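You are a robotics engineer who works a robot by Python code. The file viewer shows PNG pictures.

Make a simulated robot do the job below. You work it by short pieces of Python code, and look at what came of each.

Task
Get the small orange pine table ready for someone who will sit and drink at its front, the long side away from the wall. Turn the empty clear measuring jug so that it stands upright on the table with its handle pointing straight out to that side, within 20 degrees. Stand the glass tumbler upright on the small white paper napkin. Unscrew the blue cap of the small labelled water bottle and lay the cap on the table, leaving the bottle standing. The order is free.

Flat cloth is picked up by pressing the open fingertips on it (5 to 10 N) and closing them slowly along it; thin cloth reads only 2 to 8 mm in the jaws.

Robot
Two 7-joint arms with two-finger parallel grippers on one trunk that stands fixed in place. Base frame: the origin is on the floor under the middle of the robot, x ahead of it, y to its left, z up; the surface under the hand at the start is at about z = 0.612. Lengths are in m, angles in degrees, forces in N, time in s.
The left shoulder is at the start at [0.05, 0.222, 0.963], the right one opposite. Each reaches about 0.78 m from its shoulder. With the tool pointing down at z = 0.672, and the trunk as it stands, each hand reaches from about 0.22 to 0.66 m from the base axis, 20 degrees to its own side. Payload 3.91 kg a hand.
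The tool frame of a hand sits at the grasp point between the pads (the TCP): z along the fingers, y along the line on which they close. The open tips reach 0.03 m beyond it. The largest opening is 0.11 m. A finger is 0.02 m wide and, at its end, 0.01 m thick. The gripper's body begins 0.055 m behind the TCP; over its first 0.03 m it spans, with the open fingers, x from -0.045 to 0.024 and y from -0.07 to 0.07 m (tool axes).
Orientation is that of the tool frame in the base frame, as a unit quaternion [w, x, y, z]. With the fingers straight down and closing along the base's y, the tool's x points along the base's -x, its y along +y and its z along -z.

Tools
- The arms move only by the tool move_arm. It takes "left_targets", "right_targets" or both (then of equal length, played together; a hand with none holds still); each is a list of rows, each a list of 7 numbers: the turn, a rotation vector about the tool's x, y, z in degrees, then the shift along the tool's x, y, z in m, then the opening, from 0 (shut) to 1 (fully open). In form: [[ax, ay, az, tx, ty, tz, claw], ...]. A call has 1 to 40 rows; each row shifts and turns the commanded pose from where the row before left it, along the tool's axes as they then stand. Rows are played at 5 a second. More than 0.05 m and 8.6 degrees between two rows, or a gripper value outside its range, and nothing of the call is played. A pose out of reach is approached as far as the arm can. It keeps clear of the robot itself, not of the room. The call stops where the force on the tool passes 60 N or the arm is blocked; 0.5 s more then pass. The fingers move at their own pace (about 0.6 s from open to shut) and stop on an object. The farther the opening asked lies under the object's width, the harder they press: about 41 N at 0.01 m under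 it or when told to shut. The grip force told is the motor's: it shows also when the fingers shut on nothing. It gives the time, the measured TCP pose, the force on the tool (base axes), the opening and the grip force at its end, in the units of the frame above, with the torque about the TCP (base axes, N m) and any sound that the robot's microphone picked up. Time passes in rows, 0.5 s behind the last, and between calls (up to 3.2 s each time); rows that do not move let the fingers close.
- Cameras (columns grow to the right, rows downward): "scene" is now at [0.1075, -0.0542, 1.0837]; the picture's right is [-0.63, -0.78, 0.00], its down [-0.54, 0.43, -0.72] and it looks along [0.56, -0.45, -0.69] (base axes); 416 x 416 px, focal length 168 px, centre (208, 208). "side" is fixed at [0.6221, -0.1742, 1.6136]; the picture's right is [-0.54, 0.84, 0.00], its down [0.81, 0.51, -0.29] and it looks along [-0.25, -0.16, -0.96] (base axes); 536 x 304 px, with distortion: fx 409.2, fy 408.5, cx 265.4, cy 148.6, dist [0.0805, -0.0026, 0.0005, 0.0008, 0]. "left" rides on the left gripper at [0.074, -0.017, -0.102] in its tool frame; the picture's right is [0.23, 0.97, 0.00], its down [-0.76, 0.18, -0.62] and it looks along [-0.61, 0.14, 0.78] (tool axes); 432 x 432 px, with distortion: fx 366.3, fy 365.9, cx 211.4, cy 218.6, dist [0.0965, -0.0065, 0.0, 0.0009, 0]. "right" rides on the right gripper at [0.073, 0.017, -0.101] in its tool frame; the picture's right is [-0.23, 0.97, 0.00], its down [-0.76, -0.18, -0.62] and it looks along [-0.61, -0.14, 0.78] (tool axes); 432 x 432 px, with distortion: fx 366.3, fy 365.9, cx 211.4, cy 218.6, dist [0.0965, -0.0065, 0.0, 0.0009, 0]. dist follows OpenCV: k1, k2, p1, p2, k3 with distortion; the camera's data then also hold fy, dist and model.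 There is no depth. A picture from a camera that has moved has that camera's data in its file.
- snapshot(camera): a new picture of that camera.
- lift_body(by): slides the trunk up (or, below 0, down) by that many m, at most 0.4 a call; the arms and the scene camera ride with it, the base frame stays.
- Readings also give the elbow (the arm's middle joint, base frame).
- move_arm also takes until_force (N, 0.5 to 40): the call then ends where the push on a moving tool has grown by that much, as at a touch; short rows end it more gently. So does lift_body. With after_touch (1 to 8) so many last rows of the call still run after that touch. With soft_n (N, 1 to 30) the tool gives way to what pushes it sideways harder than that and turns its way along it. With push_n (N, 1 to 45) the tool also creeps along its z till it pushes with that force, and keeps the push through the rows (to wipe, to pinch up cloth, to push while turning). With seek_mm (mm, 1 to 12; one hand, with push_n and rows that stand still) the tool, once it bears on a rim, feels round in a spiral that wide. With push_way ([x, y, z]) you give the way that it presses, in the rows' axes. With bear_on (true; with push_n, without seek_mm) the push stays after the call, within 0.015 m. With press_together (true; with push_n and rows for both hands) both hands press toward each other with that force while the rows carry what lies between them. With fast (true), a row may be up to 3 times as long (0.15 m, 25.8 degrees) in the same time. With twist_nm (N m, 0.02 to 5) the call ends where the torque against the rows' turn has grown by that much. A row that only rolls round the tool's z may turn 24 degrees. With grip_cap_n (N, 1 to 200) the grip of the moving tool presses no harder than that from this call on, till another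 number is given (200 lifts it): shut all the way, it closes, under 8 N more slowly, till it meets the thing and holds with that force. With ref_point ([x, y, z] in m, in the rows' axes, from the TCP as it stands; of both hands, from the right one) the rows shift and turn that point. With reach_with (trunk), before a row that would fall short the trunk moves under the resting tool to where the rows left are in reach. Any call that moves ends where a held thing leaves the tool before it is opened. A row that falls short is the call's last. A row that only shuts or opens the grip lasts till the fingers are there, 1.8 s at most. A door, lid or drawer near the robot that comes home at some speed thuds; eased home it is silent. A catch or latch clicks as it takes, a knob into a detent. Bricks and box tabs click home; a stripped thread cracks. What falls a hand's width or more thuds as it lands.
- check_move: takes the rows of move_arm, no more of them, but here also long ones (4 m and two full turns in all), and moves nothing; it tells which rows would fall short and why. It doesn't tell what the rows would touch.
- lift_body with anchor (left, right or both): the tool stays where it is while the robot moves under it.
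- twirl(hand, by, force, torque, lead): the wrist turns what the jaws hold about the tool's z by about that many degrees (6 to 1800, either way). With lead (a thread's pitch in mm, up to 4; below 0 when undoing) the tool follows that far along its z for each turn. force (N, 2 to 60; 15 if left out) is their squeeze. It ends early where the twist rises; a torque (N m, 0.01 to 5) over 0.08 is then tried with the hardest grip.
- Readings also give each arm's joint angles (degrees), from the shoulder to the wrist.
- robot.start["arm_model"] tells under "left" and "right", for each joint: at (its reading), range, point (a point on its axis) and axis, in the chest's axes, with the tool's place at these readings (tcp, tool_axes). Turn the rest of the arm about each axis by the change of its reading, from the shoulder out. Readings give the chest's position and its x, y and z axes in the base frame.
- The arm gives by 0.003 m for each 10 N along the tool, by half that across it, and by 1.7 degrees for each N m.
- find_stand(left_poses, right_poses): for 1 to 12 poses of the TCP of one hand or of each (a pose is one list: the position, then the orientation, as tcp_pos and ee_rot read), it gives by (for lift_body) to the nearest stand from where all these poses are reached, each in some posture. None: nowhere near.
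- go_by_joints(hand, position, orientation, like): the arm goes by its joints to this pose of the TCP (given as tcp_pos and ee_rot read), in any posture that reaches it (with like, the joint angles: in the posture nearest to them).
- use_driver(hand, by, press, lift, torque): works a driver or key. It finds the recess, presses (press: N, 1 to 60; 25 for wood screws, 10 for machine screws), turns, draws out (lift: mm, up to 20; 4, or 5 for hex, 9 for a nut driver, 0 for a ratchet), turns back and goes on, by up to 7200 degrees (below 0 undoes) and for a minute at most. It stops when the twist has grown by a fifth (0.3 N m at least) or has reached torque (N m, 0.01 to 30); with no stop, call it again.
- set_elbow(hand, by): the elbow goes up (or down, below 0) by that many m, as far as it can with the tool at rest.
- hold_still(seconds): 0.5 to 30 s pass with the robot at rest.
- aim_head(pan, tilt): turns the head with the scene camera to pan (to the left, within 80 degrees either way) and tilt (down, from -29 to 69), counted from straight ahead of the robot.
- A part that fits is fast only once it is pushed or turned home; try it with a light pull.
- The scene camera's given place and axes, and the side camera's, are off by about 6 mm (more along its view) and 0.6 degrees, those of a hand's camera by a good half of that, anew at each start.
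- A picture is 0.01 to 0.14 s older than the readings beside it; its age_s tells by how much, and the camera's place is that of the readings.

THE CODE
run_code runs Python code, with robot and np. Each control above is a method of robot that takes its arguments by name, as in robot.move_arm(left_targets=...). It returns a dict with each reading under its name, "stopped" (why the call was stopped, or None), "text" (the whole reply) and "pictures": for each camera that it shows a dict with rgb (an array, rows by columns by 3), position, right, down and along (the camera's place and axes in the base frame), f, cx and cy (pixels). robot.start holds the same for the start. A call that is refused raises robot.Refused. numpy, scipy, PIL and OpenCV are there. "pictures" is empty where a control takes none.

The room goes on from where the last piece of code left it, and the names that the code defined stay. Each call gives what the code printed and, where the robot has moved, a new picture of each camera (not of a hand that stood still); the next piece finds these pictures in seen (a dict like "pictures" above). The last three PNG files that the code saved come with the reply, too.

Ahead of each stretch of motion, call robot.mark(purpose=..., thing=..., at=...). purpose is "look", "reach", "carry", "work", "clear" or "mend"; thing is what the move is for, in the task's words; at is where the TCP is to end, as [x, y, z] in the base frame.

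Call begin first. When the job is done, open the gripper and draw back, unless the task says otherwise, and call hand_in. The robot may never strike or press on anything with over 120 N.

Request:
begin()

```text
The code runs in /workdir/runs/start0.
time_s: 0.0
left_tcp_pos: [0.4029, -0.0333, 0.9924]
left_ee_rot: [0.0, -0.001, 1.0, 0.0]
left_contact_force: [-0.8, -0.9, 0.3]
left_ft_torque: [-0.04, 0.01, 0.01]
left_opening: 0.1099
left_finger_force: 0.0
left_joint angles: [106.8, 2.3, -68.4, 75.3, 102.0, -115.2, 79.0]
left_elbow: [0.3352, 0.2145, 1.0581]
right_tcp_pos: [0.3079, -0.3718, 0.9772]
right_ee_rot: [0.0, -0.001, 1.0, 0.001]
right_contact_force: [0.0, -0.3, 0.4]
right_ft_torque: [-0.01, -0.01, 0.01]
right_opening: 0.11
right_finger_force: 0.0
right_joint angles: [2.7, 111.5, 24.6, 111.8, -58.9, 105.3, -149.7]
right_elbow: [0.065, -0.4942, 1.0821]
trunk travel left (down, up): [-0.205, 0.277]
chest position: [-0.0009, 0.0003, 0.9635]
chest axes: [[1.0, 0.0, 0.0], [0.0, 1.0, 0.0], [0.0, 0.0, 1.0]]
head pan, tilt: [-38.8, 43.7]
at 0 s; pictures: scene, right, left, side
```

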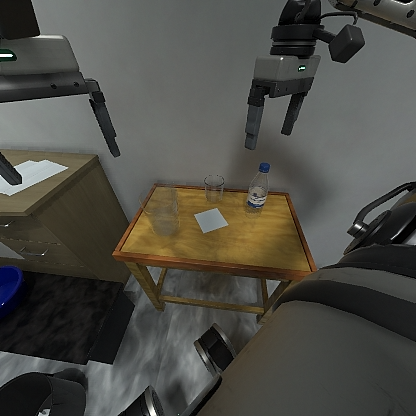

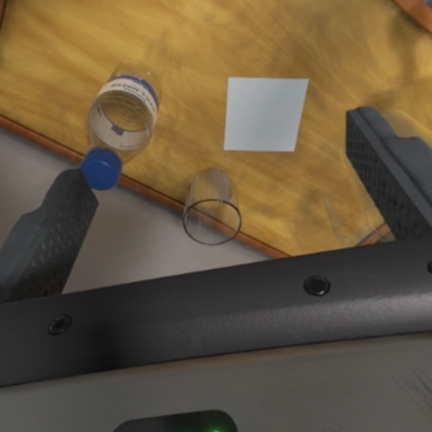

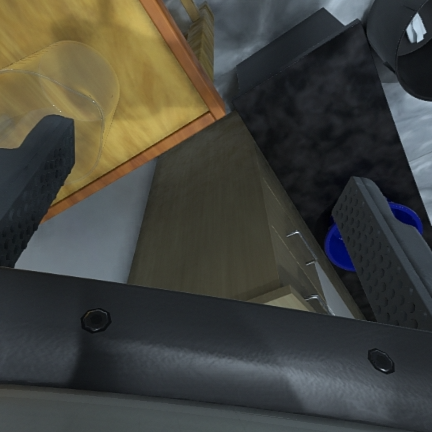

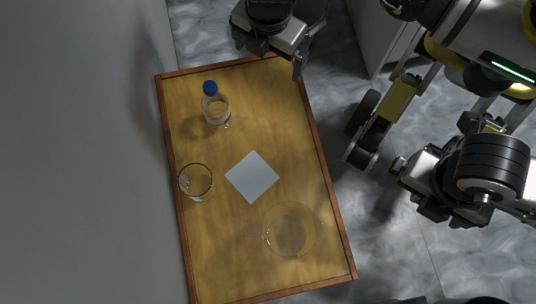

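```python
import numpy as np, cv2
from PIL import Image
S=robot.start
print(S.keys())
for k,v in S['pictures'].items():
    print(k,{a:(b if a!='rgb' else b.shape) for a,b in v.items()})
print(S['arm_model'])
def up(pic,name,box=None,s=3):
    im=pic['rgb']
    if box: im=im[box[1]:box[3],box[0]:box[2]]
    im=cv2.resize(im,None,fx=s,fy=s,interpolation=cv2.INTER_CUBIC)
    Image.fromarray(im).save(name)
P=S['pictures']
up(P['side'],'a.png',(130,30,390,304),4)
up(P['scene'],'b.png',(100,140,330,300),5)
up(P['left'],'c.png',(0,0,240,240),4)
```

```text
dict_keys(['stopped', 'text', 'time_s', 'left_tcp_pos', 'left_ee_rot', 'left_contact_force', 'left_ft_torque', 'left_opening', 'left_finger_force', 'left_joint angles', 'left_elbow', 'right_tcp_pos', 'right_ee_rot', 'right_contact_force', 'right_ft_torque', 'right_opening', 'right_finger_force', 'right_joint angles', 'right_elbow', 'trunk travel left (down, up)', 'chest position', 'chest axes', 'head pan, tilt', 'pictures', 'arm_model'])
scene {'position': array([ 0.1075, -0.0542,  1.0837]), 'right': array([-0.6261, -0.7797,  0.    ]), 'down': array([-0.5389,  0.4327, -0.7228]), 'along': array([ 0.5636, -0.4525, -0.6911]), 'f': 167.7, 'cx': 208.0, 'cy': 208.0, 'age_s': 0.028, 'rgb': (416, 416, 3)}
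right {'position': array([ 0.2365, -0.3558,  1.0788]), 'right': array([2.266e-01, 9.740e-01, 1.000e-04]), 'down': array([ 0.7613, -0.1772,  0.6237]), 'along': array([ 0.6075, -0.1412, -0.7817]), 'f': 366.3, 'cx': 211.4, 'cy': 218.6, 'fy': 365.9, 'dist': array([ 0.0965, -0.0065,  0.    ,  0.0009,  0.    ]), 'model': 'radial', 'age_s': 0.023, 'rgb': (432, 432, 3)}
left {'position': array([ 0.329 , -0.0518,  1.0947]), 'right': array([-2.276e-01,  9.737e-01, -5.000e-04]), 'down': array([0.7619, 0.1783, 0.6228]), 'along': array([ 0.6064,  0.1414, -0.7825]), 'f': 366.3, 'cx': 211.4, 'cy': 218.6, 'fy': 365.9, 'dist': array([ 0.0965, -0.0065,  0.    ,  0.0009,  0.    ]), 'model': 'radial', 'age_s': 0.046, 'rgb': (432, 432, 3)}
side {'position': array([ 0.6221, -0.1742,  1.6136]), 'right': array([-0.5376,  0.8432,  0.    ]), 'down': array([ 0.8065,  0.5142, -0.2919]), 'along': array([-0.2461, -0.1569, -0.9564]), 'f': 409.2, 'cx': 265.4, 'cy': 148.6, 'fy': 408.5, 'dist': array([ 0.0805, -0.0026,  0.0005,  0.0008,  0.    ]), 'model': 'radial', 'age_s': 0.042, 'rgb': (304, 536, 3)}
{'left': {'at': [106.83, 2.33, -68.37, 75.33, 101.99, -115.17, 78.98], 'range': [[-66.0, 170.0], [-23.0, 147.0], [-147.0, 147.0], [2.0, 144.0], [-164.0, 164.0], [-115.0, 115.0], [-172.0, 172.0]], 'point': [[0.05, 0.1578, 0.0], [0.05, 0.2222, 0.0], [0.1354, 0.2259, 0.0258], [0.3332, 0.2158, 0.0934], [0.3681, 0.1394, 0.1363], [0.4022, -0.0345, 0.2196], [0.4022, -0.0345, 0.1646]], 'axis': [[0.0, -1.0, 0.0], [-0.2896, 0.0, 0.9571], [-0.9564, -0.0407, -0.2894], [0.2836, -0.3683, -0.8854], [-0.174, 0.8882, -0.4252], [-0.9814, -0.1921, 0.0002], [0.0002, 0.0, 1.0]], 'slides': [False, False, False, False, False, False, False], 'tcp': [0.4021, -0.0345, 0.0296], 'tool_axes': [[-1.0, -0.0009, 0.0002], [-0.0009, 1.0,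 0.0], [-0.0002, 0.0, -1.0]]}, 'right': {'at': [2.71, 111.46, 24.57, 111.77, -58.88, 105.28, -149.73], 'range': [[-66.0, 170.0], [-23.0, 147.0], [-147.0, 147.0], [2.0, 144.0], [-164.0, 164.0], [-115.0, 115.0], [-172.0, 172.0]], 'point': [[0.05, -0.1578, 0.0], [0.05, -0.2222, 0.0], [0.0485, -0.3053, 0.0326], [0.0627, -0.4962, 0.1174], [0.1457, -0.4675, 0.1516], [0.3089, -0.3722, 0.2032], [0.3089, -0.3722, 0.1482]], 'axis': [[0.0, -1.0, 0.0], [-0.9989, 0.0, -0.0472], [-0.0173, -0.9307, 0.3655], [-0.4553, 0.3328, 0.8258], [0.833, 0.4865, 0.2633], [-0.5043, 0.8635, -0.0001], [-0.0001, -0.0002, -1.0]], 'slides': [False, False, False, False, False, False, False], 'tcp': [0.3088, -0.3722, 0.0132], 'tool_axes': [[-1.0, -0.0002, 0.0001], [-0.0002, 1.0, -0.0002], [-0.0001, -0.0002, -1.0]]}}
at 0 s; pictures: a.png, b.png, c.png
```

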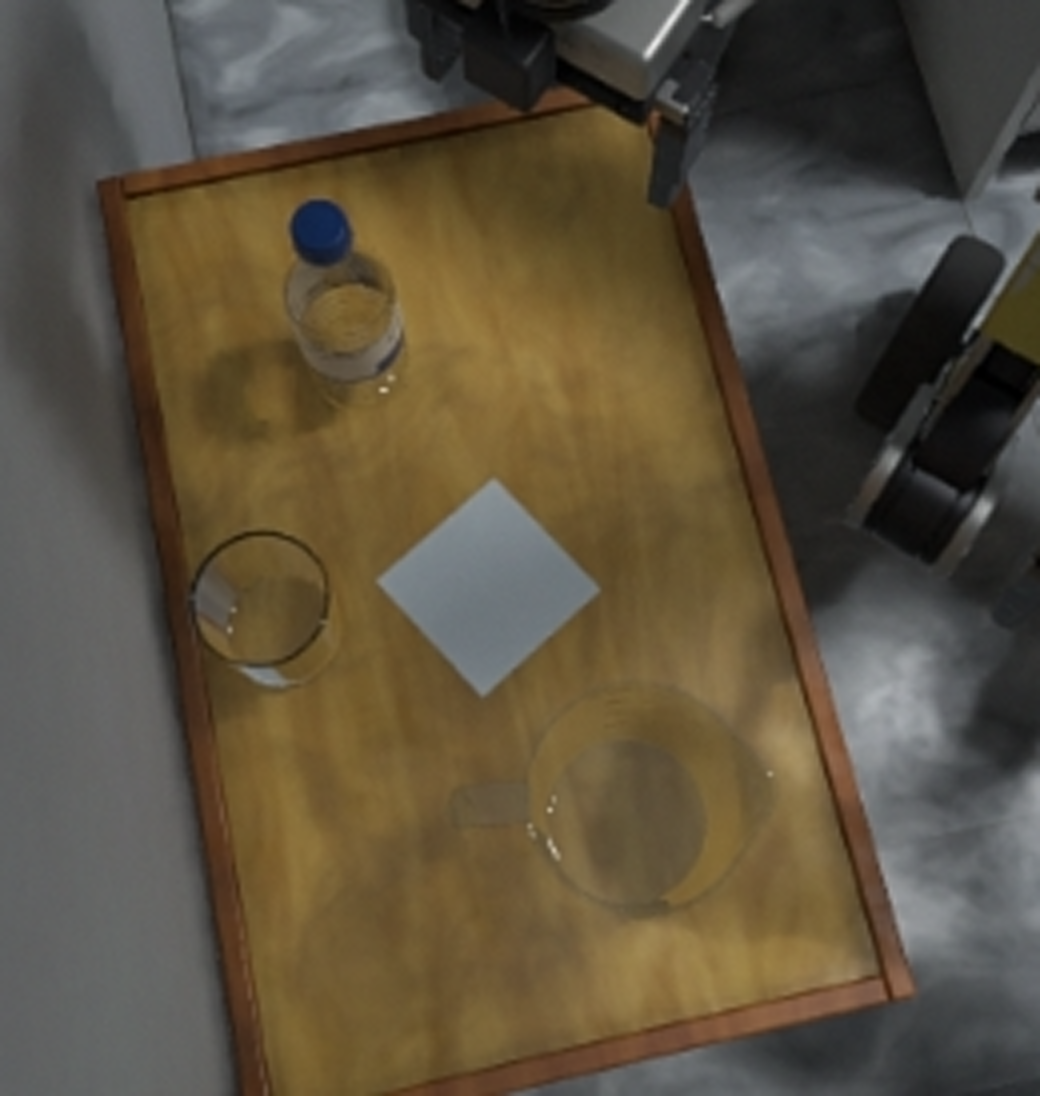

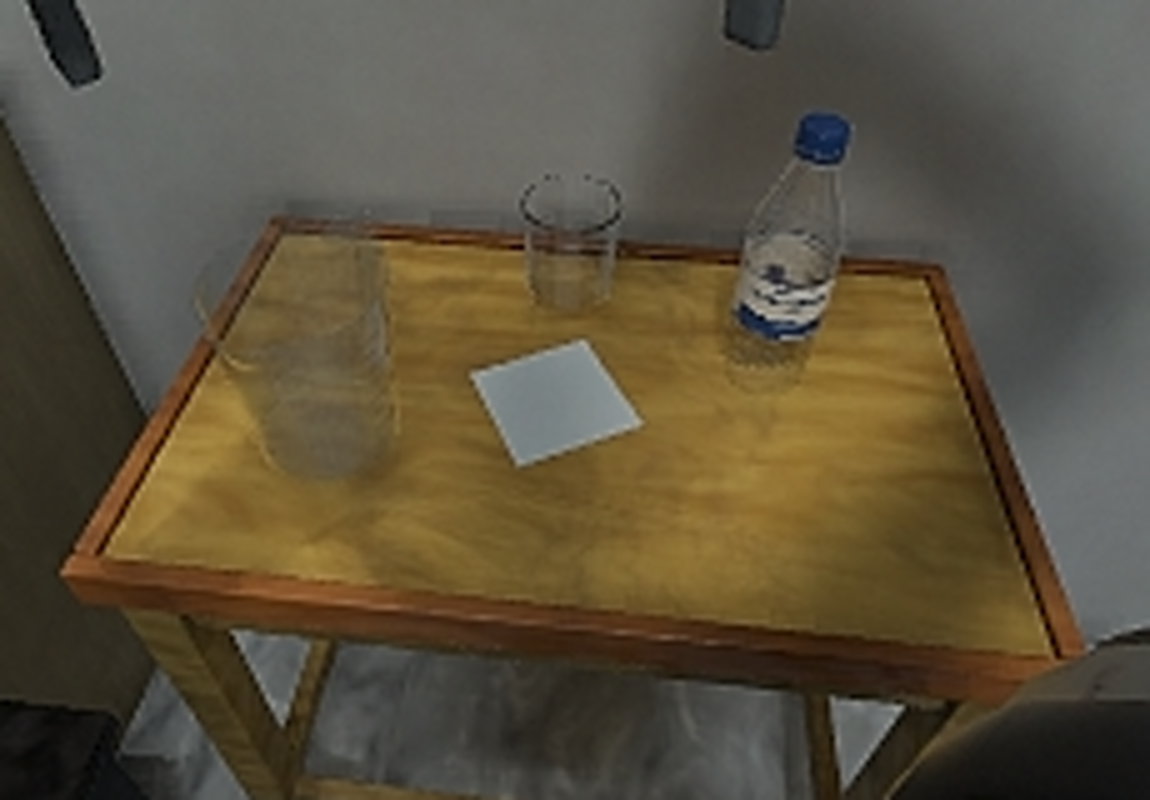

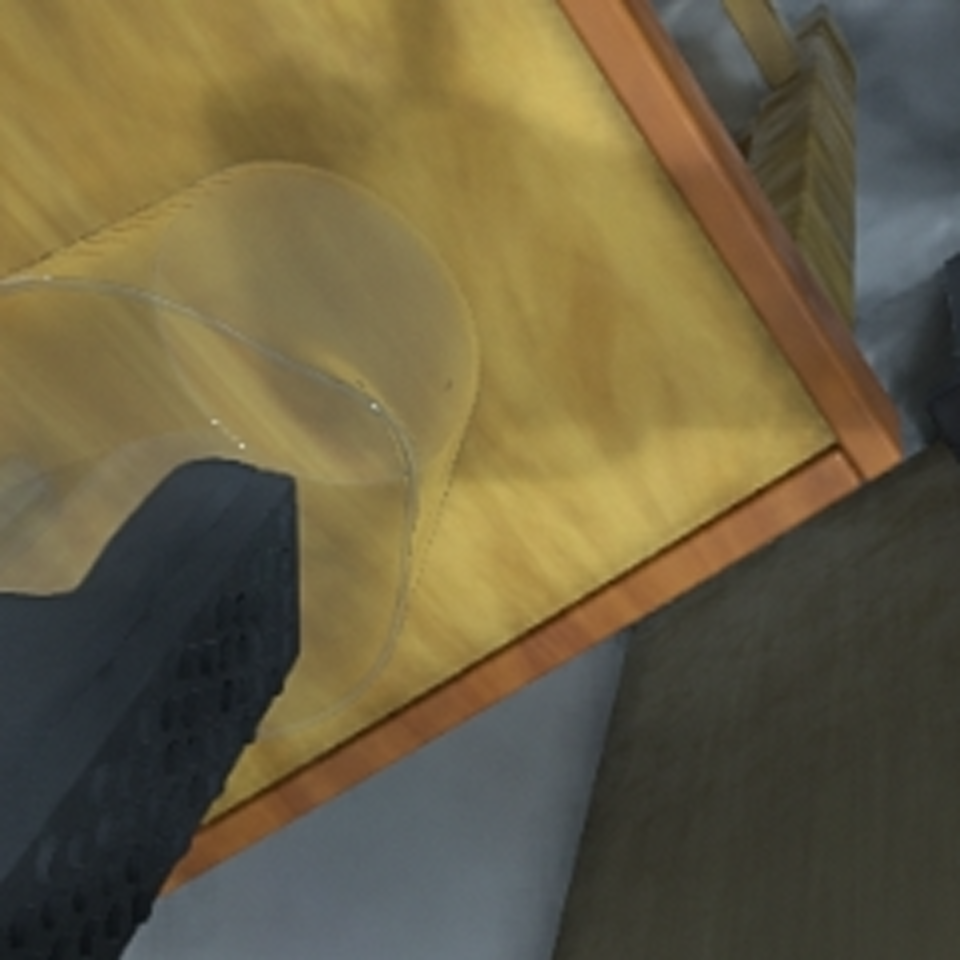

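```python
from scipy.spatial.transform import Rotation as Rot
from scipy.optimize import least_squares
np.set_printoptions(precision=4,suppress=True,linewidth=160)
def KD(p):
    K=np.array([[p['f'],0,p['cx']],[0,p.get('fy',p['f']),p['cy']],[0,0,1.]])
    return K,np.array(p.get('dist',np.zeros(5)),float)
def RC(p): return np.array([p['right'],p['down'],p['along']])
def ray(p,uv):
    K,D=KD(p)
    n=cv2.undistortPoints(np.array([[uv]],float),K,D)[0,0]
    d=RC(p).T@np.array([n[0],n[1],1]); return np.array(p['position']),d/np.linalg.norm(d)
def onz(p,uv,z):
    o,d=ray(p,uv); return o+d*(z-o[2])/d[2]
def proj(p,X):
    K,D=KD(p); X=np.atleast_2d(X).astype(float)
    c=(X-p['position'])@RC(p).T
    return cv2.projectPoints(c,np.zeros(3),np.zeros(3),K,D)[0][:,0]
def tri(obs):
    A=np.zeros((3,3));b=np.zeros(3)
    for p,uv in obs:
        o,d=ray(p,uv);M=np.eye(3)-np.outer(d,d);A+=M;b+=M@o
    X=np.linalg.solve(A,b)
    return X,[np.round(proj(p,X)[0]-uv,1) for p,uv in obs]
sd=lambda u,v:(130+(u+.5)/4-.5,30+(v+.5)/4-.5)
sc=lambda u,v:(100+(u+.5)/5-.5,140+(v+.5)/5-.5)
lf=lambda u,v:((u+.5)/4-.5,(v+.5)/4-.5)
print('napkin')
nap=[]
for a,b,c in [((493,478),(643,424),(228,77)),((600,590),(519,467),(308,79)),((483,697),(471,375),(294,151)),((377,581),(584,340),(224,149))]:
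    r=tri([(P['side'],sd(*a)),(P['scene'],sc(*b)),(P['right'],c)]);print(r);nap.append(r[0])
    print('   ',onz(P['side'],sd(*a),.612),onz(P['scene'],sc(*b),.612),onz(P['right'],c,.612))
print('corner FL',tri([(P['side'],sd(914,995)),(P['scene'],sc(62,572)),(P['left'],lf(903,455))]))
print('corner BR',tri([(P['side'],sd(97,181)),(P['scene'],sc(944,267))]))
print('cap',tri([(P['side'],sd(320,226)),(P['scene'],sc(825,125)),(P['right'],(100,172))]))
print('tumb rim',tri([(P['side'],sd(260,599)),(P['scene'],sc(571,202)),(P['right'],(212,221))]))
for uv in [(914,995),(690,200),(97,181),(240,1090)]: print(onz(P['side'],sd(*uv),.62))
up(P['right'],'a.png',(60,40,330,270),4)
```

```text
napkin
(array([ 0.3828, -0.3681,  0.6087]), [array([-1.1, -0.3]), array([-0.8, -0.5]), array([ 0.6, -4. ])])
    [ 0.3828 -0.3648  0.612 ] [ 0.3772 -0.3663  0.612 ] [ 0.3862 -0.3696  0.612 ]
(array([ 0.4089, -0.2719,  0.608 ]), [array([-1.4, -0.2]), array([-0.7, -0.5]), array([ 1.4, -4.1])])
    [ 0.4083 -0.2683  0.612 ] [ 0.403  -0.2707  0.612 ] [ 0.4119 -0.2745  0.612 ]
(array([ 0.5042, -0.2971,  0.6089]), [array([-1.3, -0.5]), array([-0.8, -0.4]), array([ 0.9, -2.9])])
    [ 0.504  -0.2933  0.612 ] [ 0.4978 -0.2964  0.612 ] [ 0.5067 -0.299   0.612 ]
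(array([ 0.4784, -0.3928,  0.6091]), [array([-1. , -0.5]), array([-0.7, -0.4]), array([ 0.6, -2.7])])
    [ 0.4785 -0.3892  0.612 ] [ 0.4726 -0.3912  0.612 ] [ 0.4808 -0.3943  0.612 ]
corner FL (array([0.5154, 0.0084, 0.6179]), [array([-0.5,  0.2]), array([-1.5,  0.1]), array([-1.6, -2.4])])
corner BR (array([ 0.3463, -0.7086,  0.6066]), [array([-0.3, -1.3]), array([-0.9,  0.2])])
cap (array([ 0.3646, -0.4785,  0.8241]), [array([-0.2, -0.8]), array([-1.4, -0.3]), array([-2.4, -3.2])])
tumb rim (array([ 0.5344, -0.4236,  0.6995]), [array([-0.8, -1. ]), array([-0.6,  0.1]), array([ 0.5, -0.7])])
[0.5146 0.0088 0.62  ]
[ 0.1512 -0.3582  0.62  ]
[ 0.3527 -0.6985  0.62  ]
[ 0.7631 -0.2866  0.62  ]
at 0 s; pictures: a.png
```

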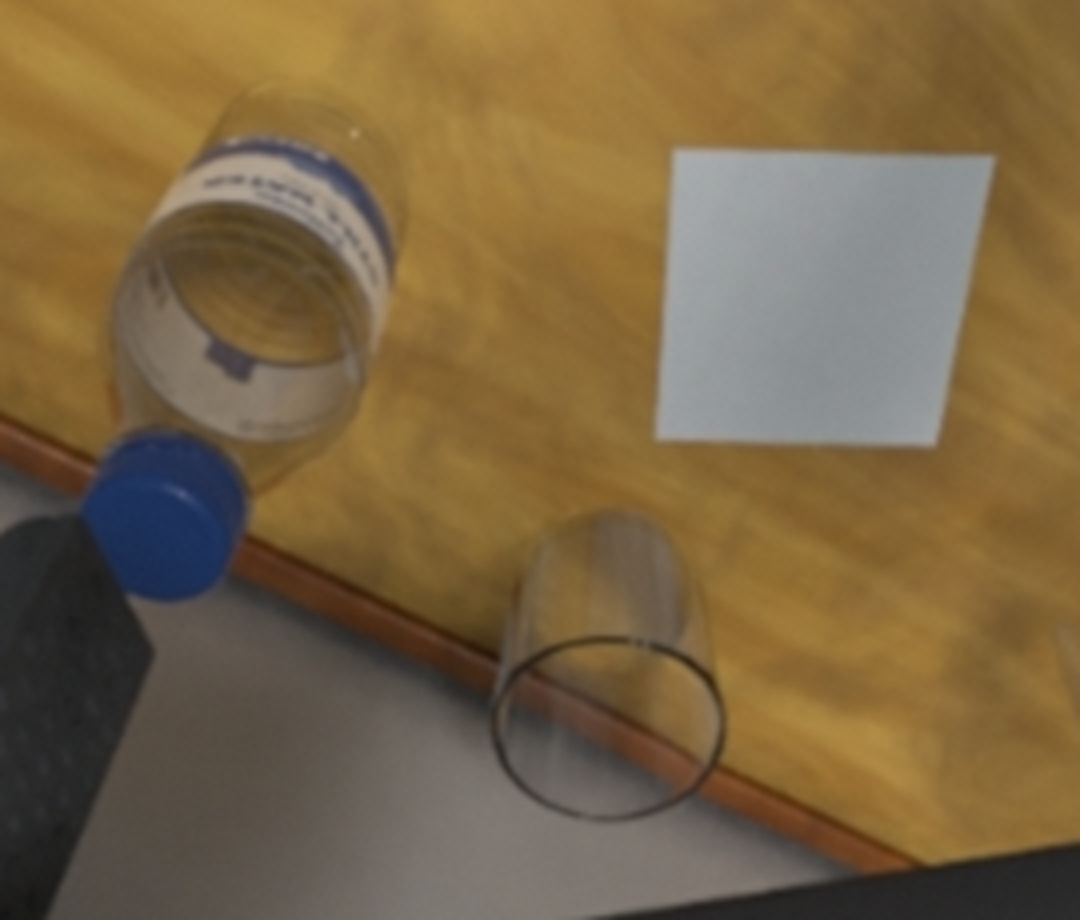

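```python
def avg(cam,n=8):
    ps=[robot.snapshot(camera=cam)['pictures'][cam] for i in range(n)]
    p=dict(ps[-1]); p['rgbf']=np.mean([q['rgb'].astype(float) for q in ps],0); p['rgb']=p['rgbf'].round().astype(np.uint8); return p
A={c:avg(c,6) for c in ['side','scene','left','right']}
def enh(pic,name,box,s,lo=1,hi=99.5,pts=None):
    im=pic.get('rgbf',pic['rgb']).astype(np.float32)[box[1]:box[3],box[0]:box[2]]
    a=np.percentile(im,lo,axis=(0,1));b=np.percentile(im,hi,axis=(0,1))
    im=((im-a)/(b-a)*255).astype(np.float32)
    im=np.clip(cv2.resize(im,None,fx=s,fy=s,interpolation=cv2.INTER_CUBIC),0,255).astype(np.uint8).copy()
    if pts is not None:
        for u,v in proj(pic,pts):
            if abs(u)<5000 and abs(v)<5000: cv2.circle(im,(int(round((u-box[0]+.5)*s-.5)),int(round((v-box[1]+.5)*s-.5))),2,(255,0,0),-1)
    Image.fromarray(im).save(name)
enh(A['side'],'a.png',(232,190,332,270),10)
enh(A['scene'],'b.png',(130,172,195,245),14)
enh(A['left'],'c.png',(0,25,140,205),6)
print(robot.snapshot(camera='side')['text'])
```

```text
taken
at 0 s; pictures: a.png, b.png, c.png
```

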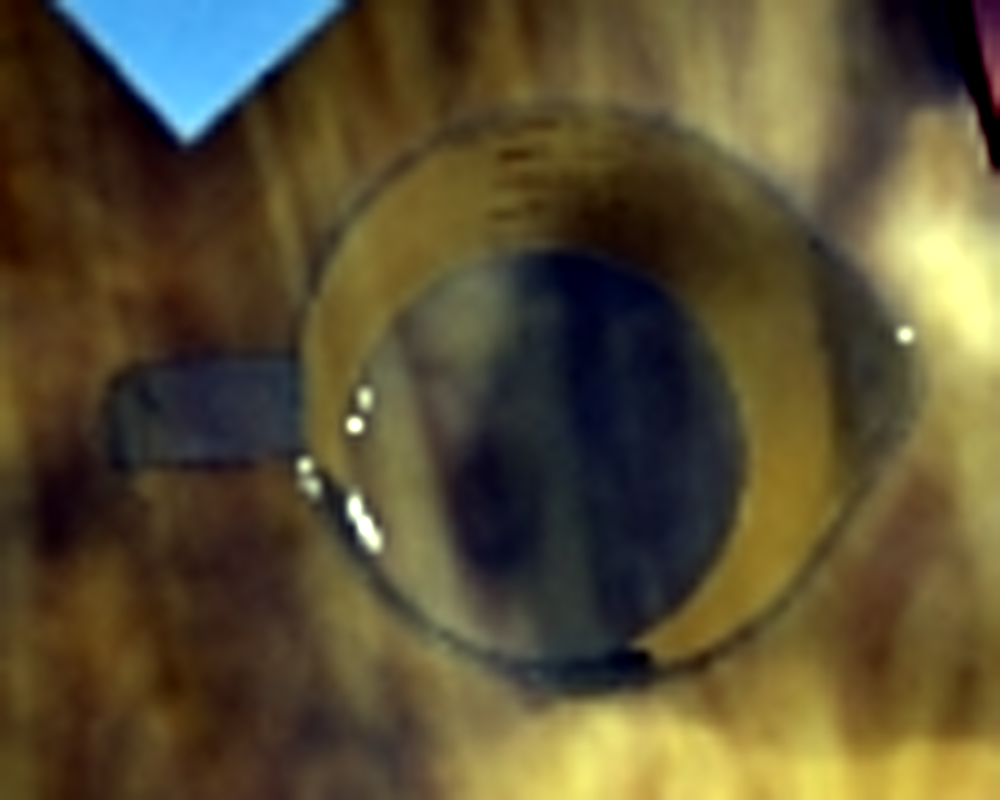

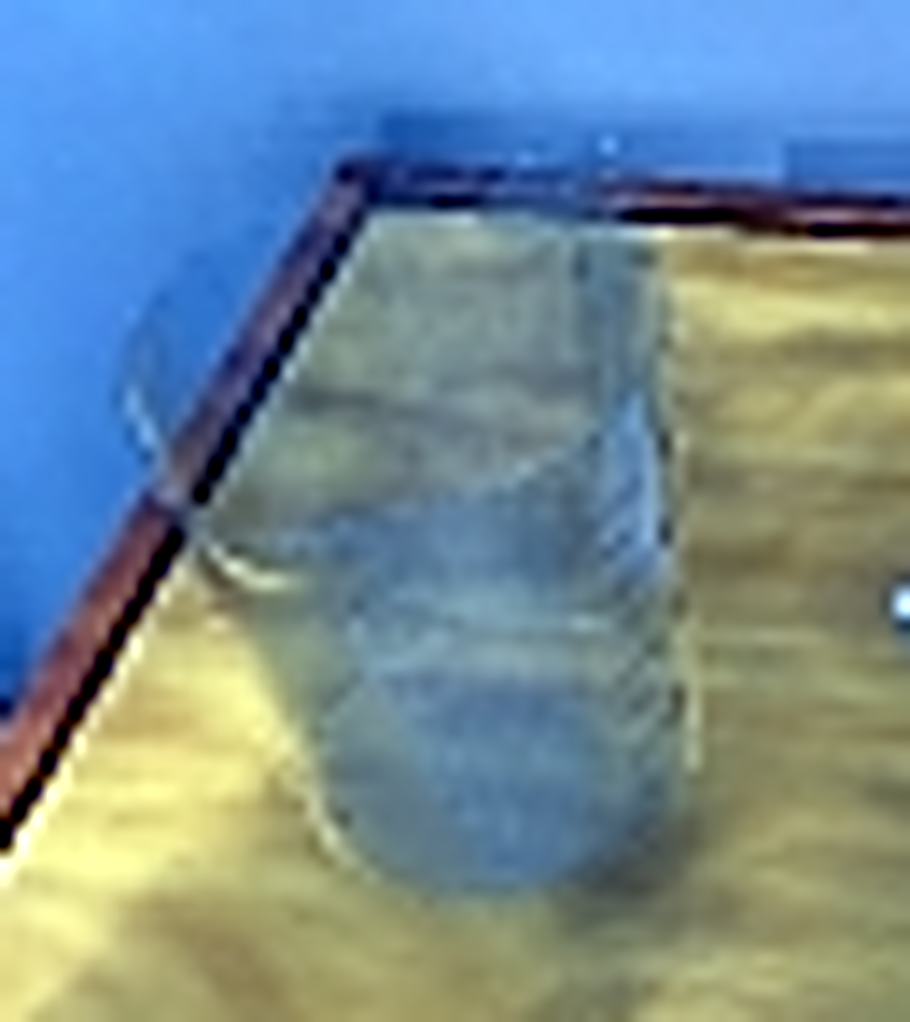

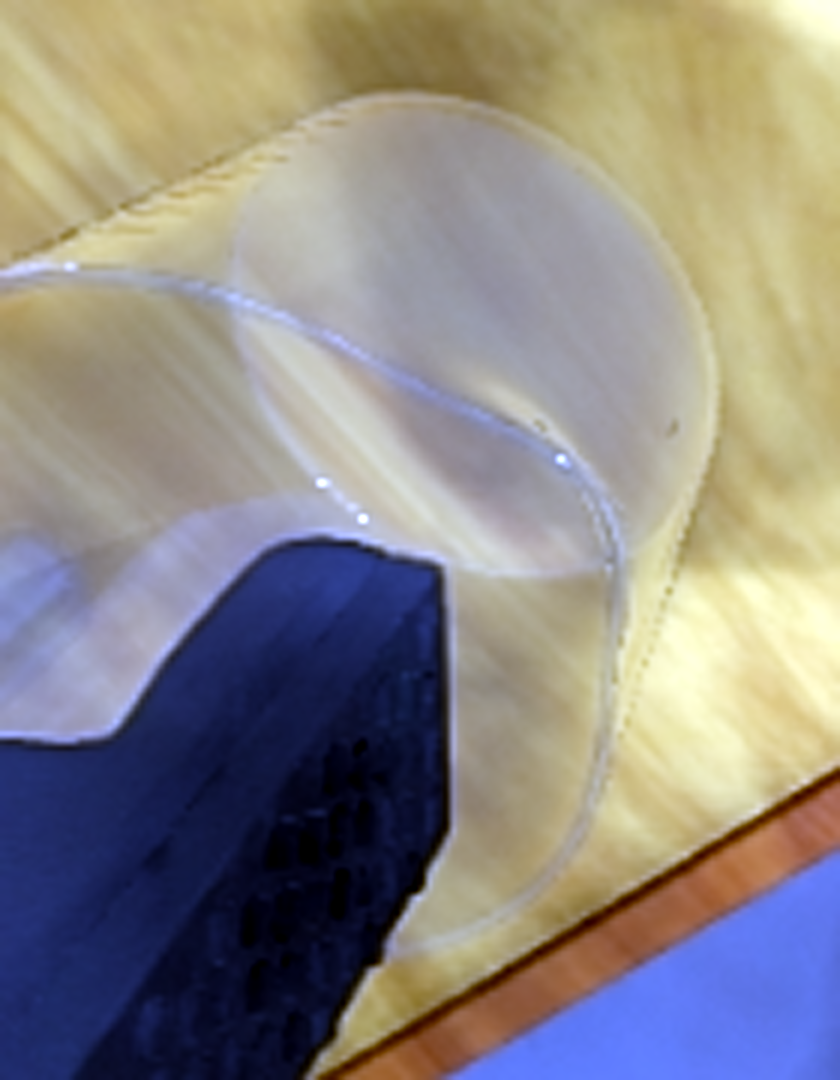

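```python
def cv(box,s): return lambda u,v:(box[0]+(u+.5)/s-.5,box[1]+(v+.5)/s-.5)
a=cv((232,190),10);b=cv((130,172),14);c=cv((0,25),6);r_=cv((60,40),4)
def fitc(obs,x0,zfix=None):
    def res(x):
        z=x[2] if zfix is None else zfix
        return [np.linalg.norm(onz(p,uv,z)[:2]-x[:2])-x[3] for p,uv in obs]
    s=least_squares(res,x0); return s.x,np.round(np.array(s.fun)*1000,1)
rim=[(A['side'],a(*q)) for q in [(303,340),(330,245),(420,150),(560,103),(680,128),(370,580),(480,665),(590,688),(710,660)]]
rim+=[(A['left'],c(*q)) for q in [(5,275),(70,268),(160,278),(400,950),(500,920),(570,855)]]
rim+=[(A['scene'],b(*q)) for q in [(128,380),(160,300),(660,280),(630,400)]]
print('rim',fitc(rim,[.5,-.17,.75,.06]))
base=[(A['side'],a(*q)) for q in [(550,250),(680,305),(748,450),(700,590),(400,320),(350,430)]]
base+=[(A['left'],c(*q)) for q in [(410,93),(560,150),(680,280),(715,400),(520,575),(340,500),(235,290)]]
print('base',fitc(base,[.5,-.17,.62,.05]))
print('spout',tri([(A['side'],a(922,375)),(A['left'],c(597,495)),(A['scene'],b(225,568))]))
for q in [(105,415),(303,408),(300,352),(300,463),(130,365),(130,468)]: print(q,onz(A['side'],a(*q),.74))
tr=[(A['right'],r_(*q)) for q in [(493,722),(610,638),(723,725),(610,819),(530,665),(690,665),(690,790),(530,790)]]
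tr+=[(A['side'],sd(*q)) for q in [(193,600),(260,532),(328,598),(260,665)]]
tr+=[(A['scene'],sc(*q)) for q in [(521,203),(621,203),(571,230),(571,175)]]
print('tumbler',fitc(tr,[.53,-.42,.7,.04]))
enh(A['side'],'a.png',(170,70,250,210),8)
enh(A['scene'],'b.png',(195,155,280,225),12)
enh(A['right'],'c.png',(70,50,260,255),5)
```

```text
rim (array([ 0.5225, -0.182 ,  0.7534,  0.0584]), array([-2.9, -0.6,  0.6,  2.5,  2.6, -3.6, -1.9, -0.4,  1. , -4. , -4.3, -4.8,  6. ,  6.4,  5.1, -5.8, -6.6,  4.7,  6. ]))
base (array([ 0.5221, -0.1786,  0.6214,  0.0479]), array([ 1.8,  0.7, -0.8, -2.3,  0.5,  0. , -0.1, -1. ,  0.3,  1.9,  1. ,  0.4, -2.4]))
spout (array([ 0.481 , -0.1242,  0.7513]), [array([-1.4,  0.5]), array([ 0.9, -6.3]), array([-1.3, -1. ])])
(105, 415) [ 0.5762 -0.2615  0.74  ]
(303, 408) [ 0.5527 -0.2273  0.74  ]
(300, 352) [ 0.5433 -0.2341  0.74  ]
(300, 463) [ 0.5625 -0.2218  0.74  ]
(130, 365) [ 0.5648 -0.2628  0.74  ]
(130, 468) [ 0.5824 -0.2511  0.74  ]
tumbler (array([ 0.5353, -0.4238,  0.701 ,  0.0385]), array([ 0.7, -2. , -1.6,  2.6, -1.7, -2.4,  0.1,  0.7, -3.4, -1.2,  2.8,  1.8, -1.2,  4.4,  1.8, -1.5]))
at 0 s; pictures: a.png, b.png, c.png
```

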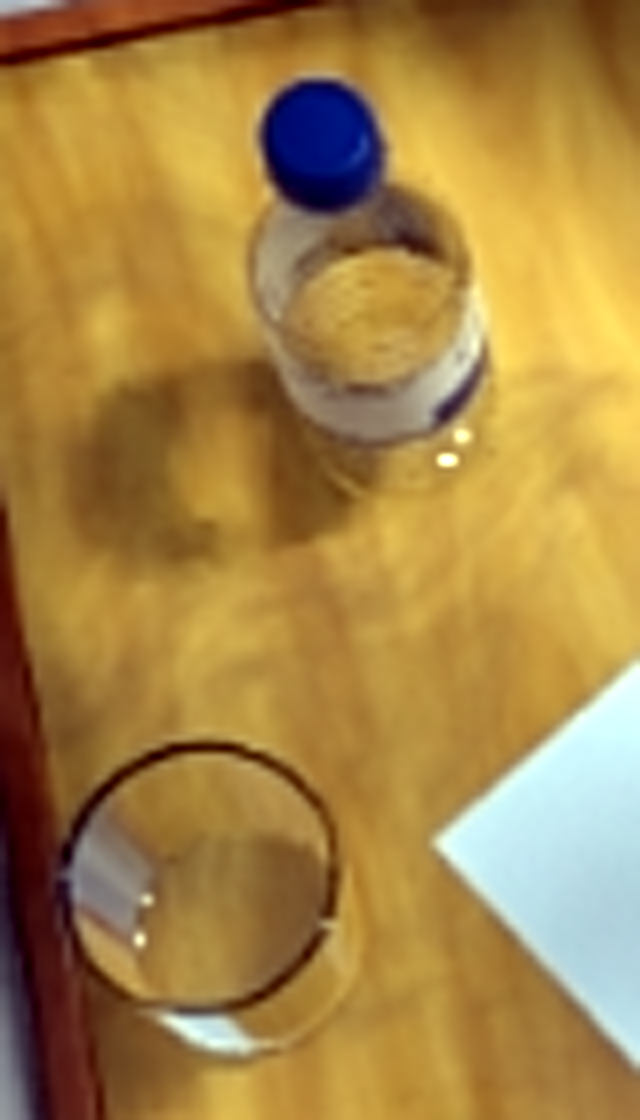

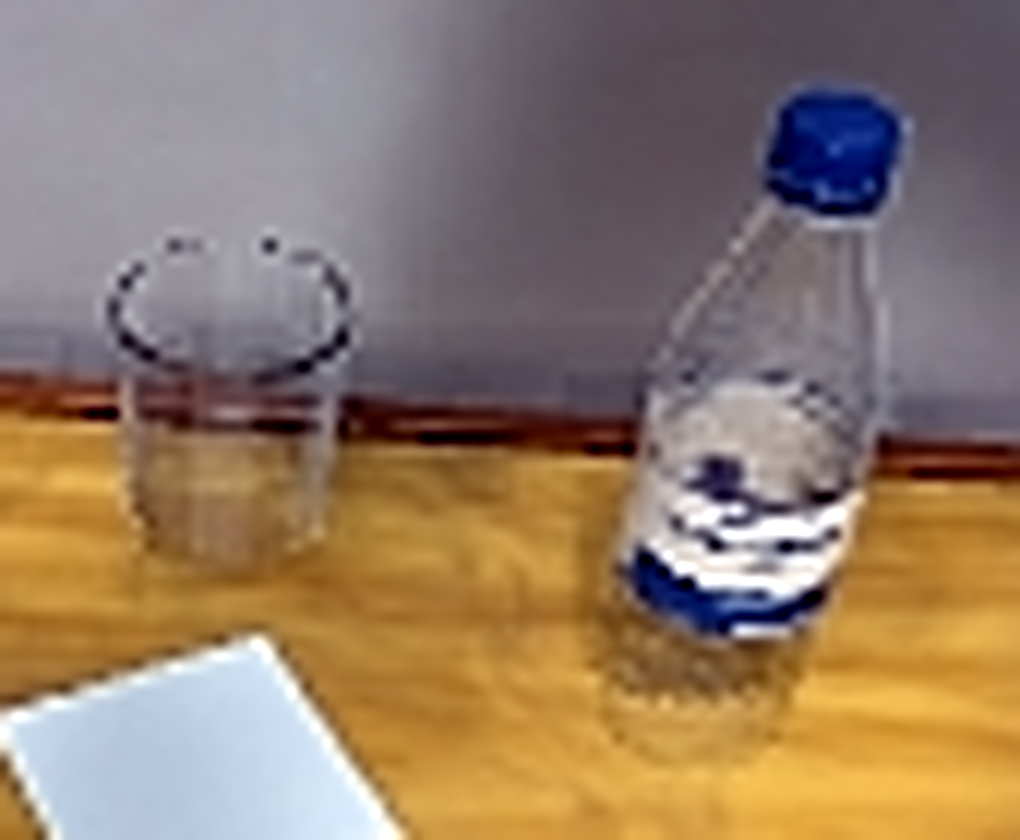

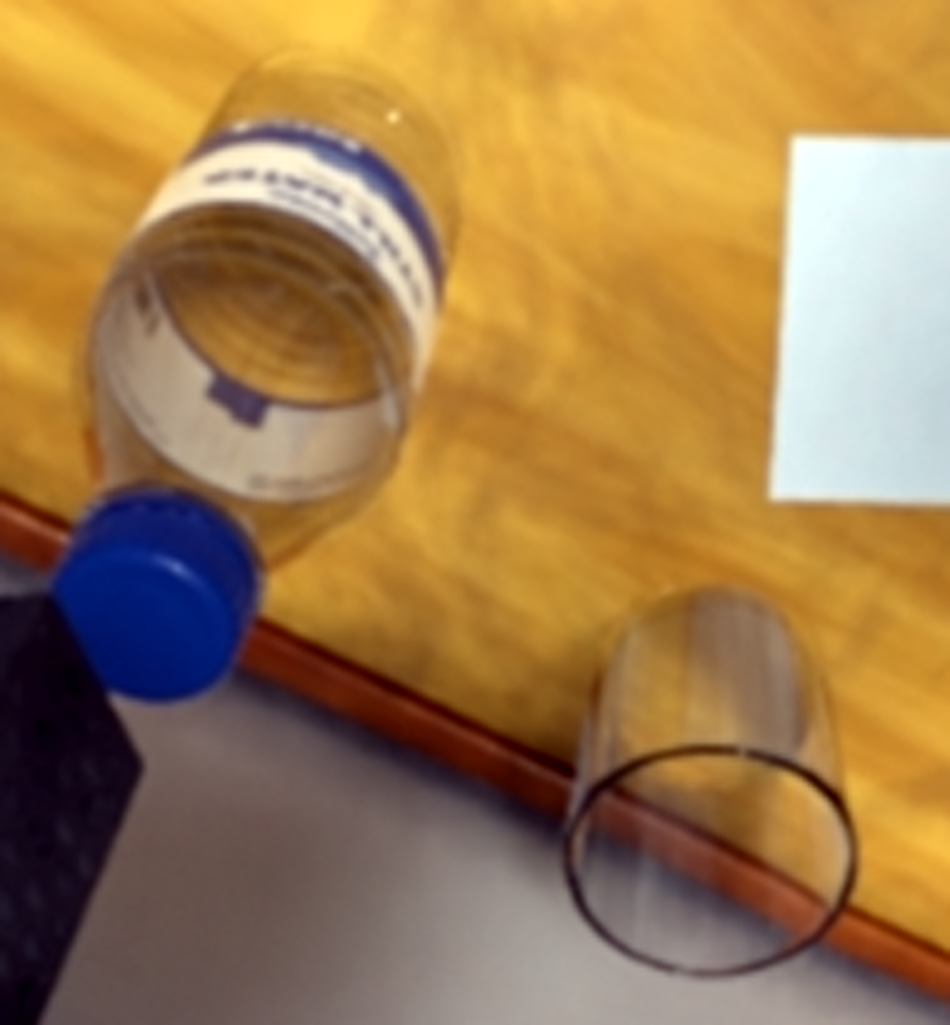

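```python
a2=cv((170,70),8);b2=cv((195,155),12);c2=cv((70,50),5)
def corr(p,e):
    q=dict(p);R=RC(p); q['position']=np.array(p['position'])+R.T@e[:3]
    R2=Rot.from_rotvec(e[3:]).as_matrix()@R
    q['right'],q['down'],q['along']=R2; return q
cams=['side','scene','left','right']
pts=[[('side',sd(493,478)),('scene',sc(643,424)),('right',r_(673,149))],
[('side',sd(600,590)),('scene',sc(519,467)),('right',r_(996,155))],
[('side',sd(483,697)),('scene',sc(471,375)),('right',r_(936,446))],
[('side',sd(377,581)),('scene',sc(584,340)),('right',r_(656,440))],
[('side',sd(914,995)),('scene',sc(62,572)),('left',lf(903,455))],
[('side',sd(97,181)),('scene',sc(944,267))],
[('side',a2(316,130)),('scene',b2(840,120)),('right',c2(143,631))],
[('side',sd(879,975)),('scene',sc(103,556)),('left',lf(836,443))]]
circ={'jrim':([('side',a(*q)) for q in [(303,340),(330,245),(420,150),(560,103),(370,580),(480,665),(590,688)]]+[('left',c(*q)) for q in [(5,275),(70,268),(400,950),(500,920)]]+[('scene',b(*q)) for q in [(128,380),(160,300),(660,280),(630,400)]],[.522,-.18,.753,.06]),
'jbase':([('side',a(*q)) for q in [(550,250),(680,305),(748,450),(700,590),(400,320),(350,430)]]+[('left',c(*q)) for q in [(410,105),(560,160),(675,285),(703,400),(520,575),(340,500),(235,290)]],[.522,-.18,.615,.048]),
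'trim':([('right',c2(*q)) for q in [(567,860),(712,747),(855,865),(712,973),(610,785),(815,785),(815,938),(610,940)]]+[('side',a2(*q)) for q in [(66,880),(203,744),(338,875),(200,1009)]]+[('scene',b2(*q)) for q in [(113,310),(350,310),(230,378),(230,242)]],[.535,-.424,.70,.038]),
'ltop':([('right',c2(*q)) for q in [(220,204),(340,255),(412,370),(290,498),(170,455),(98,350)]]+[('side',a2(*q)) for q in [(255,280),(360,390),(468,280)]],[.365,-.478,.735,.032]),
'lbot':([('right',c2(*q)) for q in [(275,122),(390,170),(442,280),(330,408),(210,360),(160,290)]]+[('side',a2(*q)) for q in [(385,445),(485,350),(380,245),(295,300)]]+[('scene',b2(740,636))],[.365,-.478,.68,.032]),
}
sig={'side':[.005,.005,.008]+[.008]*3,'scene':[.005,.005,.008]+[.008]*3,'left':[.003,.003,.004]+[.005]*3,'right':[.003,.003,.004]+[.005]*3}
x0=np.concatenate([np.zeros(24)]+[tri([(A[k],uv) for k,uv in o])[0] for o in pts]+[v[1] for v in circ.values()])
def res(x):
    C={k:corr(A[k],x[6*i:6*i+6]) for i,k in enumerate(cams)}
    r=[x[6*i:6*i+6]/sig[k] for i,k in enumerate(cams)]
    X=x[24:24+3*len(pts)].reshape(-1,3)
    for o,p in zip(pts,X):
        for k,uv in o: r.append((proj(C[k],p)[0]-uv)/.5)
    r.append((X[:4,2]-.6125)/.001)
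    Q=x[24+3*len(pts):].reshape(-1,4)
    for (o,_),q in zip(circ.values(),Q):
        for k,uv in o:
            w=onz(C[k],uv,q[2]); dist=np.linalg.norm(w-C[k]['position'])
            r.append([(np.linalg.norm(w[:2]-q[:2])-q[3])/(dist/C[k]['f']*.7)])
    r.append((Q[0,:2]-Q[1,:2])/.0007); r.append((Q[3,:2]-Q[4,:2])/.0005); r.append((Q[3,:2]-X[6,:2])/.0005)
    return np.concatenate(r)
s=least_squares(res,x0,loss='soft_l1',x_scale=.005)
E={k:s.x[6*i:6*i+6] for i,k in enumerate(cams)}
print(s.cost,len(s.fun),E); print(s.x[24:24+3*len(pts)].reshape(-1,3)); print(dict(zip(circ,s.x[24+3*len(pts):].reshape(-1,4))))
C={k:corr(A[k],E[k]) for k in cams}
FL=s.x[36:39]; 
e1=onz(C['side'],sd(914,995),.62)-onz(C['side'],sd(690,200),.62); print(np.degrees(np.arctan2(e1[1],e1[0])))
U=e1/np.linalg.norm(e1); V=np.array([U[1],-U[0],0])
uv_=lambda X:np.array([(X-FL)@U,(X-FL)@V])
print('wall',uv_(onz(C['side'],sd(172,5),0)),uv_(onz(C['side'],sd(193,155),0)),'back',uv_(onz(C['side'],sd(97,181),.62)))
for q in [(105,415),(303,408),(922,375)]: print(q,onz(C['side'],a(*q),.745))
print(robot.check_move(right_targets=[[0,0,45,-0.2,-0.05,0.25,1]]))
```

```text
12.418739659914602 144 {'side': array([-0.0008,  0.002 ,  0.0001, -0.0002,  0.0013, -0.0018]), 'scene': array([-0.0027, -0.0031,  0.0004, -0.0017,  0.0069,  0.0057]), 'left': array([-0.0018, -0.0019, -0.0007,  0.0001,  0.0026, -0.0034]), 'right': array([ 0.0014,  0.0001, -0.0047,  0.0004, -0.0052, -0.0002])}
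[[ 0.3855 -0.3655  0.6124]
 [ 0.4108 -0.2687  0.6124]
 [ 0.507  -0.2943  0.6125]
 [ 0.4816 -0.3905  0.6125]
 [ 0.517   0.0084  0.6177]
 [ 0.353  -0.7027  0.6142]
 [ 0.3694 -0.4779  0.8266]
 [ 0.5187 -0.0141  0.6145]]
{'jrim': array([ 0.5227, -0.1811,  0.7566,  0.0587]), 'jbase': array([ 0.5227, -0.1812,  0.6189,  0.0471]), 'trim': array([ 0.5371, -0.4208,  0.7032,  0.0385]), 'ltop': array([ 0.3694, -0.4781,  0.7227,  0.0312]), 'lbot': array([ 0.3694, -0.4779,  0.6751,  0.0321])}
45.197672727306134
wall [-1.1648  0.3816] [-0.9765  0.3898] back [-0.6165  0.3837]
(105, 415) [ 0.5791 -0.2619  0.745 ]
(303, 408) [ 0.5558 -0.2279  0.745 ]
(922, 375) [ 0.4807 -0.1228  0.745 ]
{'stopped': None, 'text': 'every row is in reach', 'every row is in reach': '', 'pictures': {}}
at 0 s; pictures: scene, side
```

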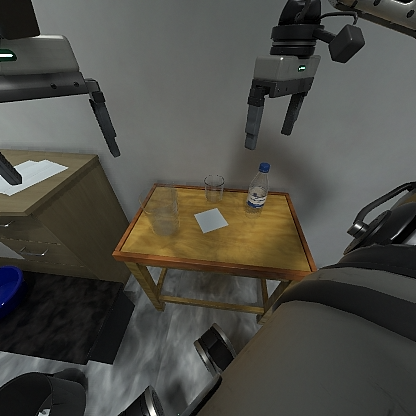

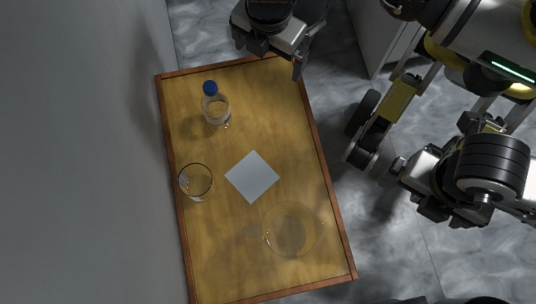

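```python
AM=S['arm_model']
def fk(h,q,chest=np.array([-0.0009,0.0003,0.9635])):
    m=AM[h];R=np.eye(3);t=np.zeros(3);pts=[]
    for i in range(7):
        p=np.array(m['point'][i]);ax=np.array(m['axis'][i]);ax=ax/np.linalg.norm(ax)
        pts.append(R@p+t+chest)
        Ri=cv2.Rodrigues(ax*np.radians(q[i]-m['at'][i]))[0]
        t=R@(p-Ri@p)+t;R=R@Ri
    return R@np.array(m['tcp'])+t+chest,R@np.array(m['tool_axes']).T,np.array(pts)
def ik(h,p,R,q0,chest=np.array([-0.0009,0.0003,0.9635]),w=1e-5):
    rg=np.array(AM[h]['range']);q0=np.clip(q0,rg[:,0]+.01,rg[:,1]-.01)
    def f(q):
        a,B,_=fk(h,q,chest); return np.concatenate([a-p,.2*Rot.from_matrix(B@R.T).as_rotvec(),w*(q-q0)])
    s=least_squares(f,q0,bounds=(rg[:,0],rg[:,1]),x_scale=50); return s.x,np.linalg.norm(s.fun[:6])
Rz=lambda d:Rot.from_euler('z',d,degrees=True).as_matrix()
Ry=lambda d:Rot.from_euler('y',d,degrees=True).as_matrix()
Rx=lambda d:Rot.from_euler('x',d,degrees=True).as_matrix()
D0=np.diag([-1.,1,-1])
down=lambda yaw,lean=0:Rz(yaw)@Ry(-lean)@D0   # lean: fingers point toward azimuth yaw
def q2R(q): return Rot.from_quat([q[1],q[2],q[3],q[0]]).as_matrix()
def R2q(R): q=Rot.from_matrix(R).as_quat(); return [q[3],q[0],q[1],q[2]]
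cur={h:(np.array(S[h+'_tcp_pos']),q2R(S[h+'_ee_rot']),1.0) for h in ['left','right']}
def torows(p0,R0,poses):
    rows=[]
    for p,R,g in poses:
        rows.append([*map(float,np.degrees(Rot.from_matrix(R0.T@R).as_rotvec())),*map(float,R0.T@(np.array(p)-p0)),float(g)]);p0,R0=np.array(p),R
    return rows
def chk(**kw):
    return robot.check_move(**{h+'_targets':torows(cur[h][0],cur[h][1],v) for h,v in kw.items()})['text']
J=np.array([.5227,-.1811,.757]);T=np.array([.5371,-.4208,.703]);B=np.array([.3694,-.478,.8266]);N=np.array([.4462,-.3298,.6125])
az=lambda d:np.array([np.cos(np.radians(d)),np.sin(np.radians(d)),0])
# jug rim pinch: grip azimuth g, closing axis radial -> yaw = g+-90
for h in ['left','right']:
  for g in [-145,-100,35,0,60,180]:
    for y in [g+90,g-90]:
        y=(y+180)%360-180
        ps=[(J+.058*az(g)+[0,0,.08],down(y),.5)]+[(J+.058*az(g-d)+[0,0,-.005],down(y-d),.5) for d in np.linspace(0,170,7)]
        print(h,g,y,chk(**{h:ps})[:200])
```

```text
left -145 -55 left hand would fall short: row 1, 2, 3, 4, 7, 8 (row 1: joint 2 at its end (1 is at the shoulder); short by 0.075 m and 17.0 degrees; no clear posture reaches the last pose from here; it does with th
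left -145 125 left hand would fall short: row 1, 2, 3, 4, 7, 8 (row 1: joint 2 at its end (1 is at the shoulder); short by 0.075 m and 37.0 degrees; no clear posture reaches the last pose from here; it does with th
left -100 -10 left hand would fall short: row 1, 2, 3, 4, 5, 6, 8 (row 1: joint 2 at its end (1 is at the shoulder); short by 0.122 m and 4.0 degrees; no clear posture reaches the last pose from here; it does with 
left -100 170 left hand would fall short: row 1, 2, 3, 4, 5, 6, 8 (row 1: joint 2 at its end (1 is at the shoulder); short by 0.122 m and 74.0 degrees; no clear posture reaches the last pose from here; it does with
left 35 125 left hand would fall short: row 1, 2, 3, 4, 5, 6, 7, 8 (row 1: joint 2 at its end (1 is at the shoulder); short by 0.084 m and 40.0 degrees; no clear posture reaches the last pose from here; it does w
left 35 -55 left hand would fall short: row 1, 2, 3, 4, 5, 6, 7, 8 (row 1: joint 2 at its end (1 is at the shoulder); short by 0.085 m and 18.0 degrees; no clear posture reaches the last pose from here; it does w
left 0 90 left hand would fall short: row 1, 2, 3, 4, 5, 6, 7, 8 (row 1: joint 2 at its end (1 is at the shoulder); short by 0.12 m and 38.0 degrees; no clear posture reaches the last pose from here; it does wi
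left 0 -90 left hand would fall short: row 1, 2, 3, 4, 5, 6, 7, 8 (row 1: joint 2 at its end (1 is at the shoulder); short by 0.12 m and 38.0 degrees; no clear posture reaches the last pose from here; it does wi
left 60 150 left hand would fall short: row 1, 2, 3, 4, 5, 6, 7, 8 (row 1: joint 2 at its end (1 is at the shoulder); short by 0.05 m and 31.0 degrees; no clear posture reaches the last pose from here; with reach
left 60 -30 left hand would fall short: row 1, 2, 3, 4, 5, 6, 7, 8 (row 1: joint 2 at its end (1 is at the shoulder); short by 0.051 m and 6.0 degrees; no clear posture reaches the last pose from here; with reach
left 180 -90 left hand would fall short: row 1, 2, 3, 6, 7, 8 (row 1: joint 2 at its end (1 is at the shoulder); short by 0.029 m and 11.0 degrees; no clear posture reaches the last pose from here; with reach_with
left 180 90 left hand would fall short: row 1, 2, 3, 6, 7, 8 (row 1: joint 2 at its end (1 is at the shoulder); short by 0.029 m and 11.0 degrees; no clear posture reaches the last pose from here; with reach_with
right -145 -55 right hand would fall short: row 4, 5, 6, 7, 8 (row 4: joint 1, 2 at its end (1 is at the shoulder); short by 0.012 m and 11.0 degrees; another posture of the arm reaches the last pose; with reach_wit
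right -145 125 right hand would fall short: row 1, 2, 3, 4, 5, 6, 7, 8 (row 1: joint 1, 7 at its end (1 is at the shoulder); short by 0.189 m and 87.0 degrees; another posture of the arm reaches the last pose; with 
right -100 -10 right hand would fall short: row 6, 7, 8 (row 6: joint 1, 2 at its end (1 is at the shoulder); short by 0.024 m and 23.0 degrees; another posture of the arm reaches the last pose; with reach_with the 
right -100 170 right hand would fall short: row 1, 2, 3, 4, 5, 6, 7, 8 (row 1: joint 1, 6, 7 at its end (1 is at the shoulder); short by 0.225 m and 135.0 degrees; another posture of the arm reaches the last pose; w
right 35 125 right hand would fall short: row 1, 2, 3, 4, 5, 6, 7 (row 1: joint 1, 7 at its end (1 is at the shoulder); short by 0.259 m and 87.0 degrees; another posture of the arm reaches the last pose; with rea
right 35 -55 right hand would fall short: row 1, 2, 3, 4, 5, 6, 7 (row 1: joint 1, 2 at its end (1 is at the shoulder); short by 0.076 m and 11.0 degrees; another posture of the arm reaches the last pose; with rea
right 0 90 right hand would fall short: row 1, 2, 3, 4, 5 (row 1: joint 1, 7 at its end (1 is at the shoulder); short by 0.219 m and 54.0 degrees; another posture of the arm reaches the last pose; with reach_wit
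right 0 -90 right hand would fall short: row 1, 2, 3, 4, 5 (row 1: joint 1, 2 at its end (1 is at the shoulder); short by 0.063 m and 15.0 degrees; another posture of the arm reaches the last pose; with reach_wit
right 60 150 right hand would fall short: row 1, 2, 3, 4, 5, 6, 7, 8 (row 1: joint 1, 7 at its end (1 is at the shoulder); short by 0.275 m and 111.0 degrees; another posture of the arm reaches the last pose; with
right 60 -30 right hand would fall short: row 1, 2, 3, 4, 5, 6, 7, 8 (row 1: joint 1, 2 at its end (1 is at the shoulder); short by 0.073 m and 6.0 degrees; another posture of the arm reaches the last pose; with r
right 180 -90 right hand would fall short: row 3, 4, 5, 6, 7, 8 (row 3: joint 1, 2 at its end (1 is at the shoulder); short by 0.019 m and 18.0 degrees; another posture of the arm reaches the last pose; with reach_
right 180 90 right hand would fall short: row 1, 2, 3, 4, 5, 6, 7, 8 (row 1: joint 1, 7 at its end (1 is at the shoulder); short by 0.15 m and 48.0 degrees; another posture of the arm reaches the last pose; with r
at 0 s; pictures: scene, side
```

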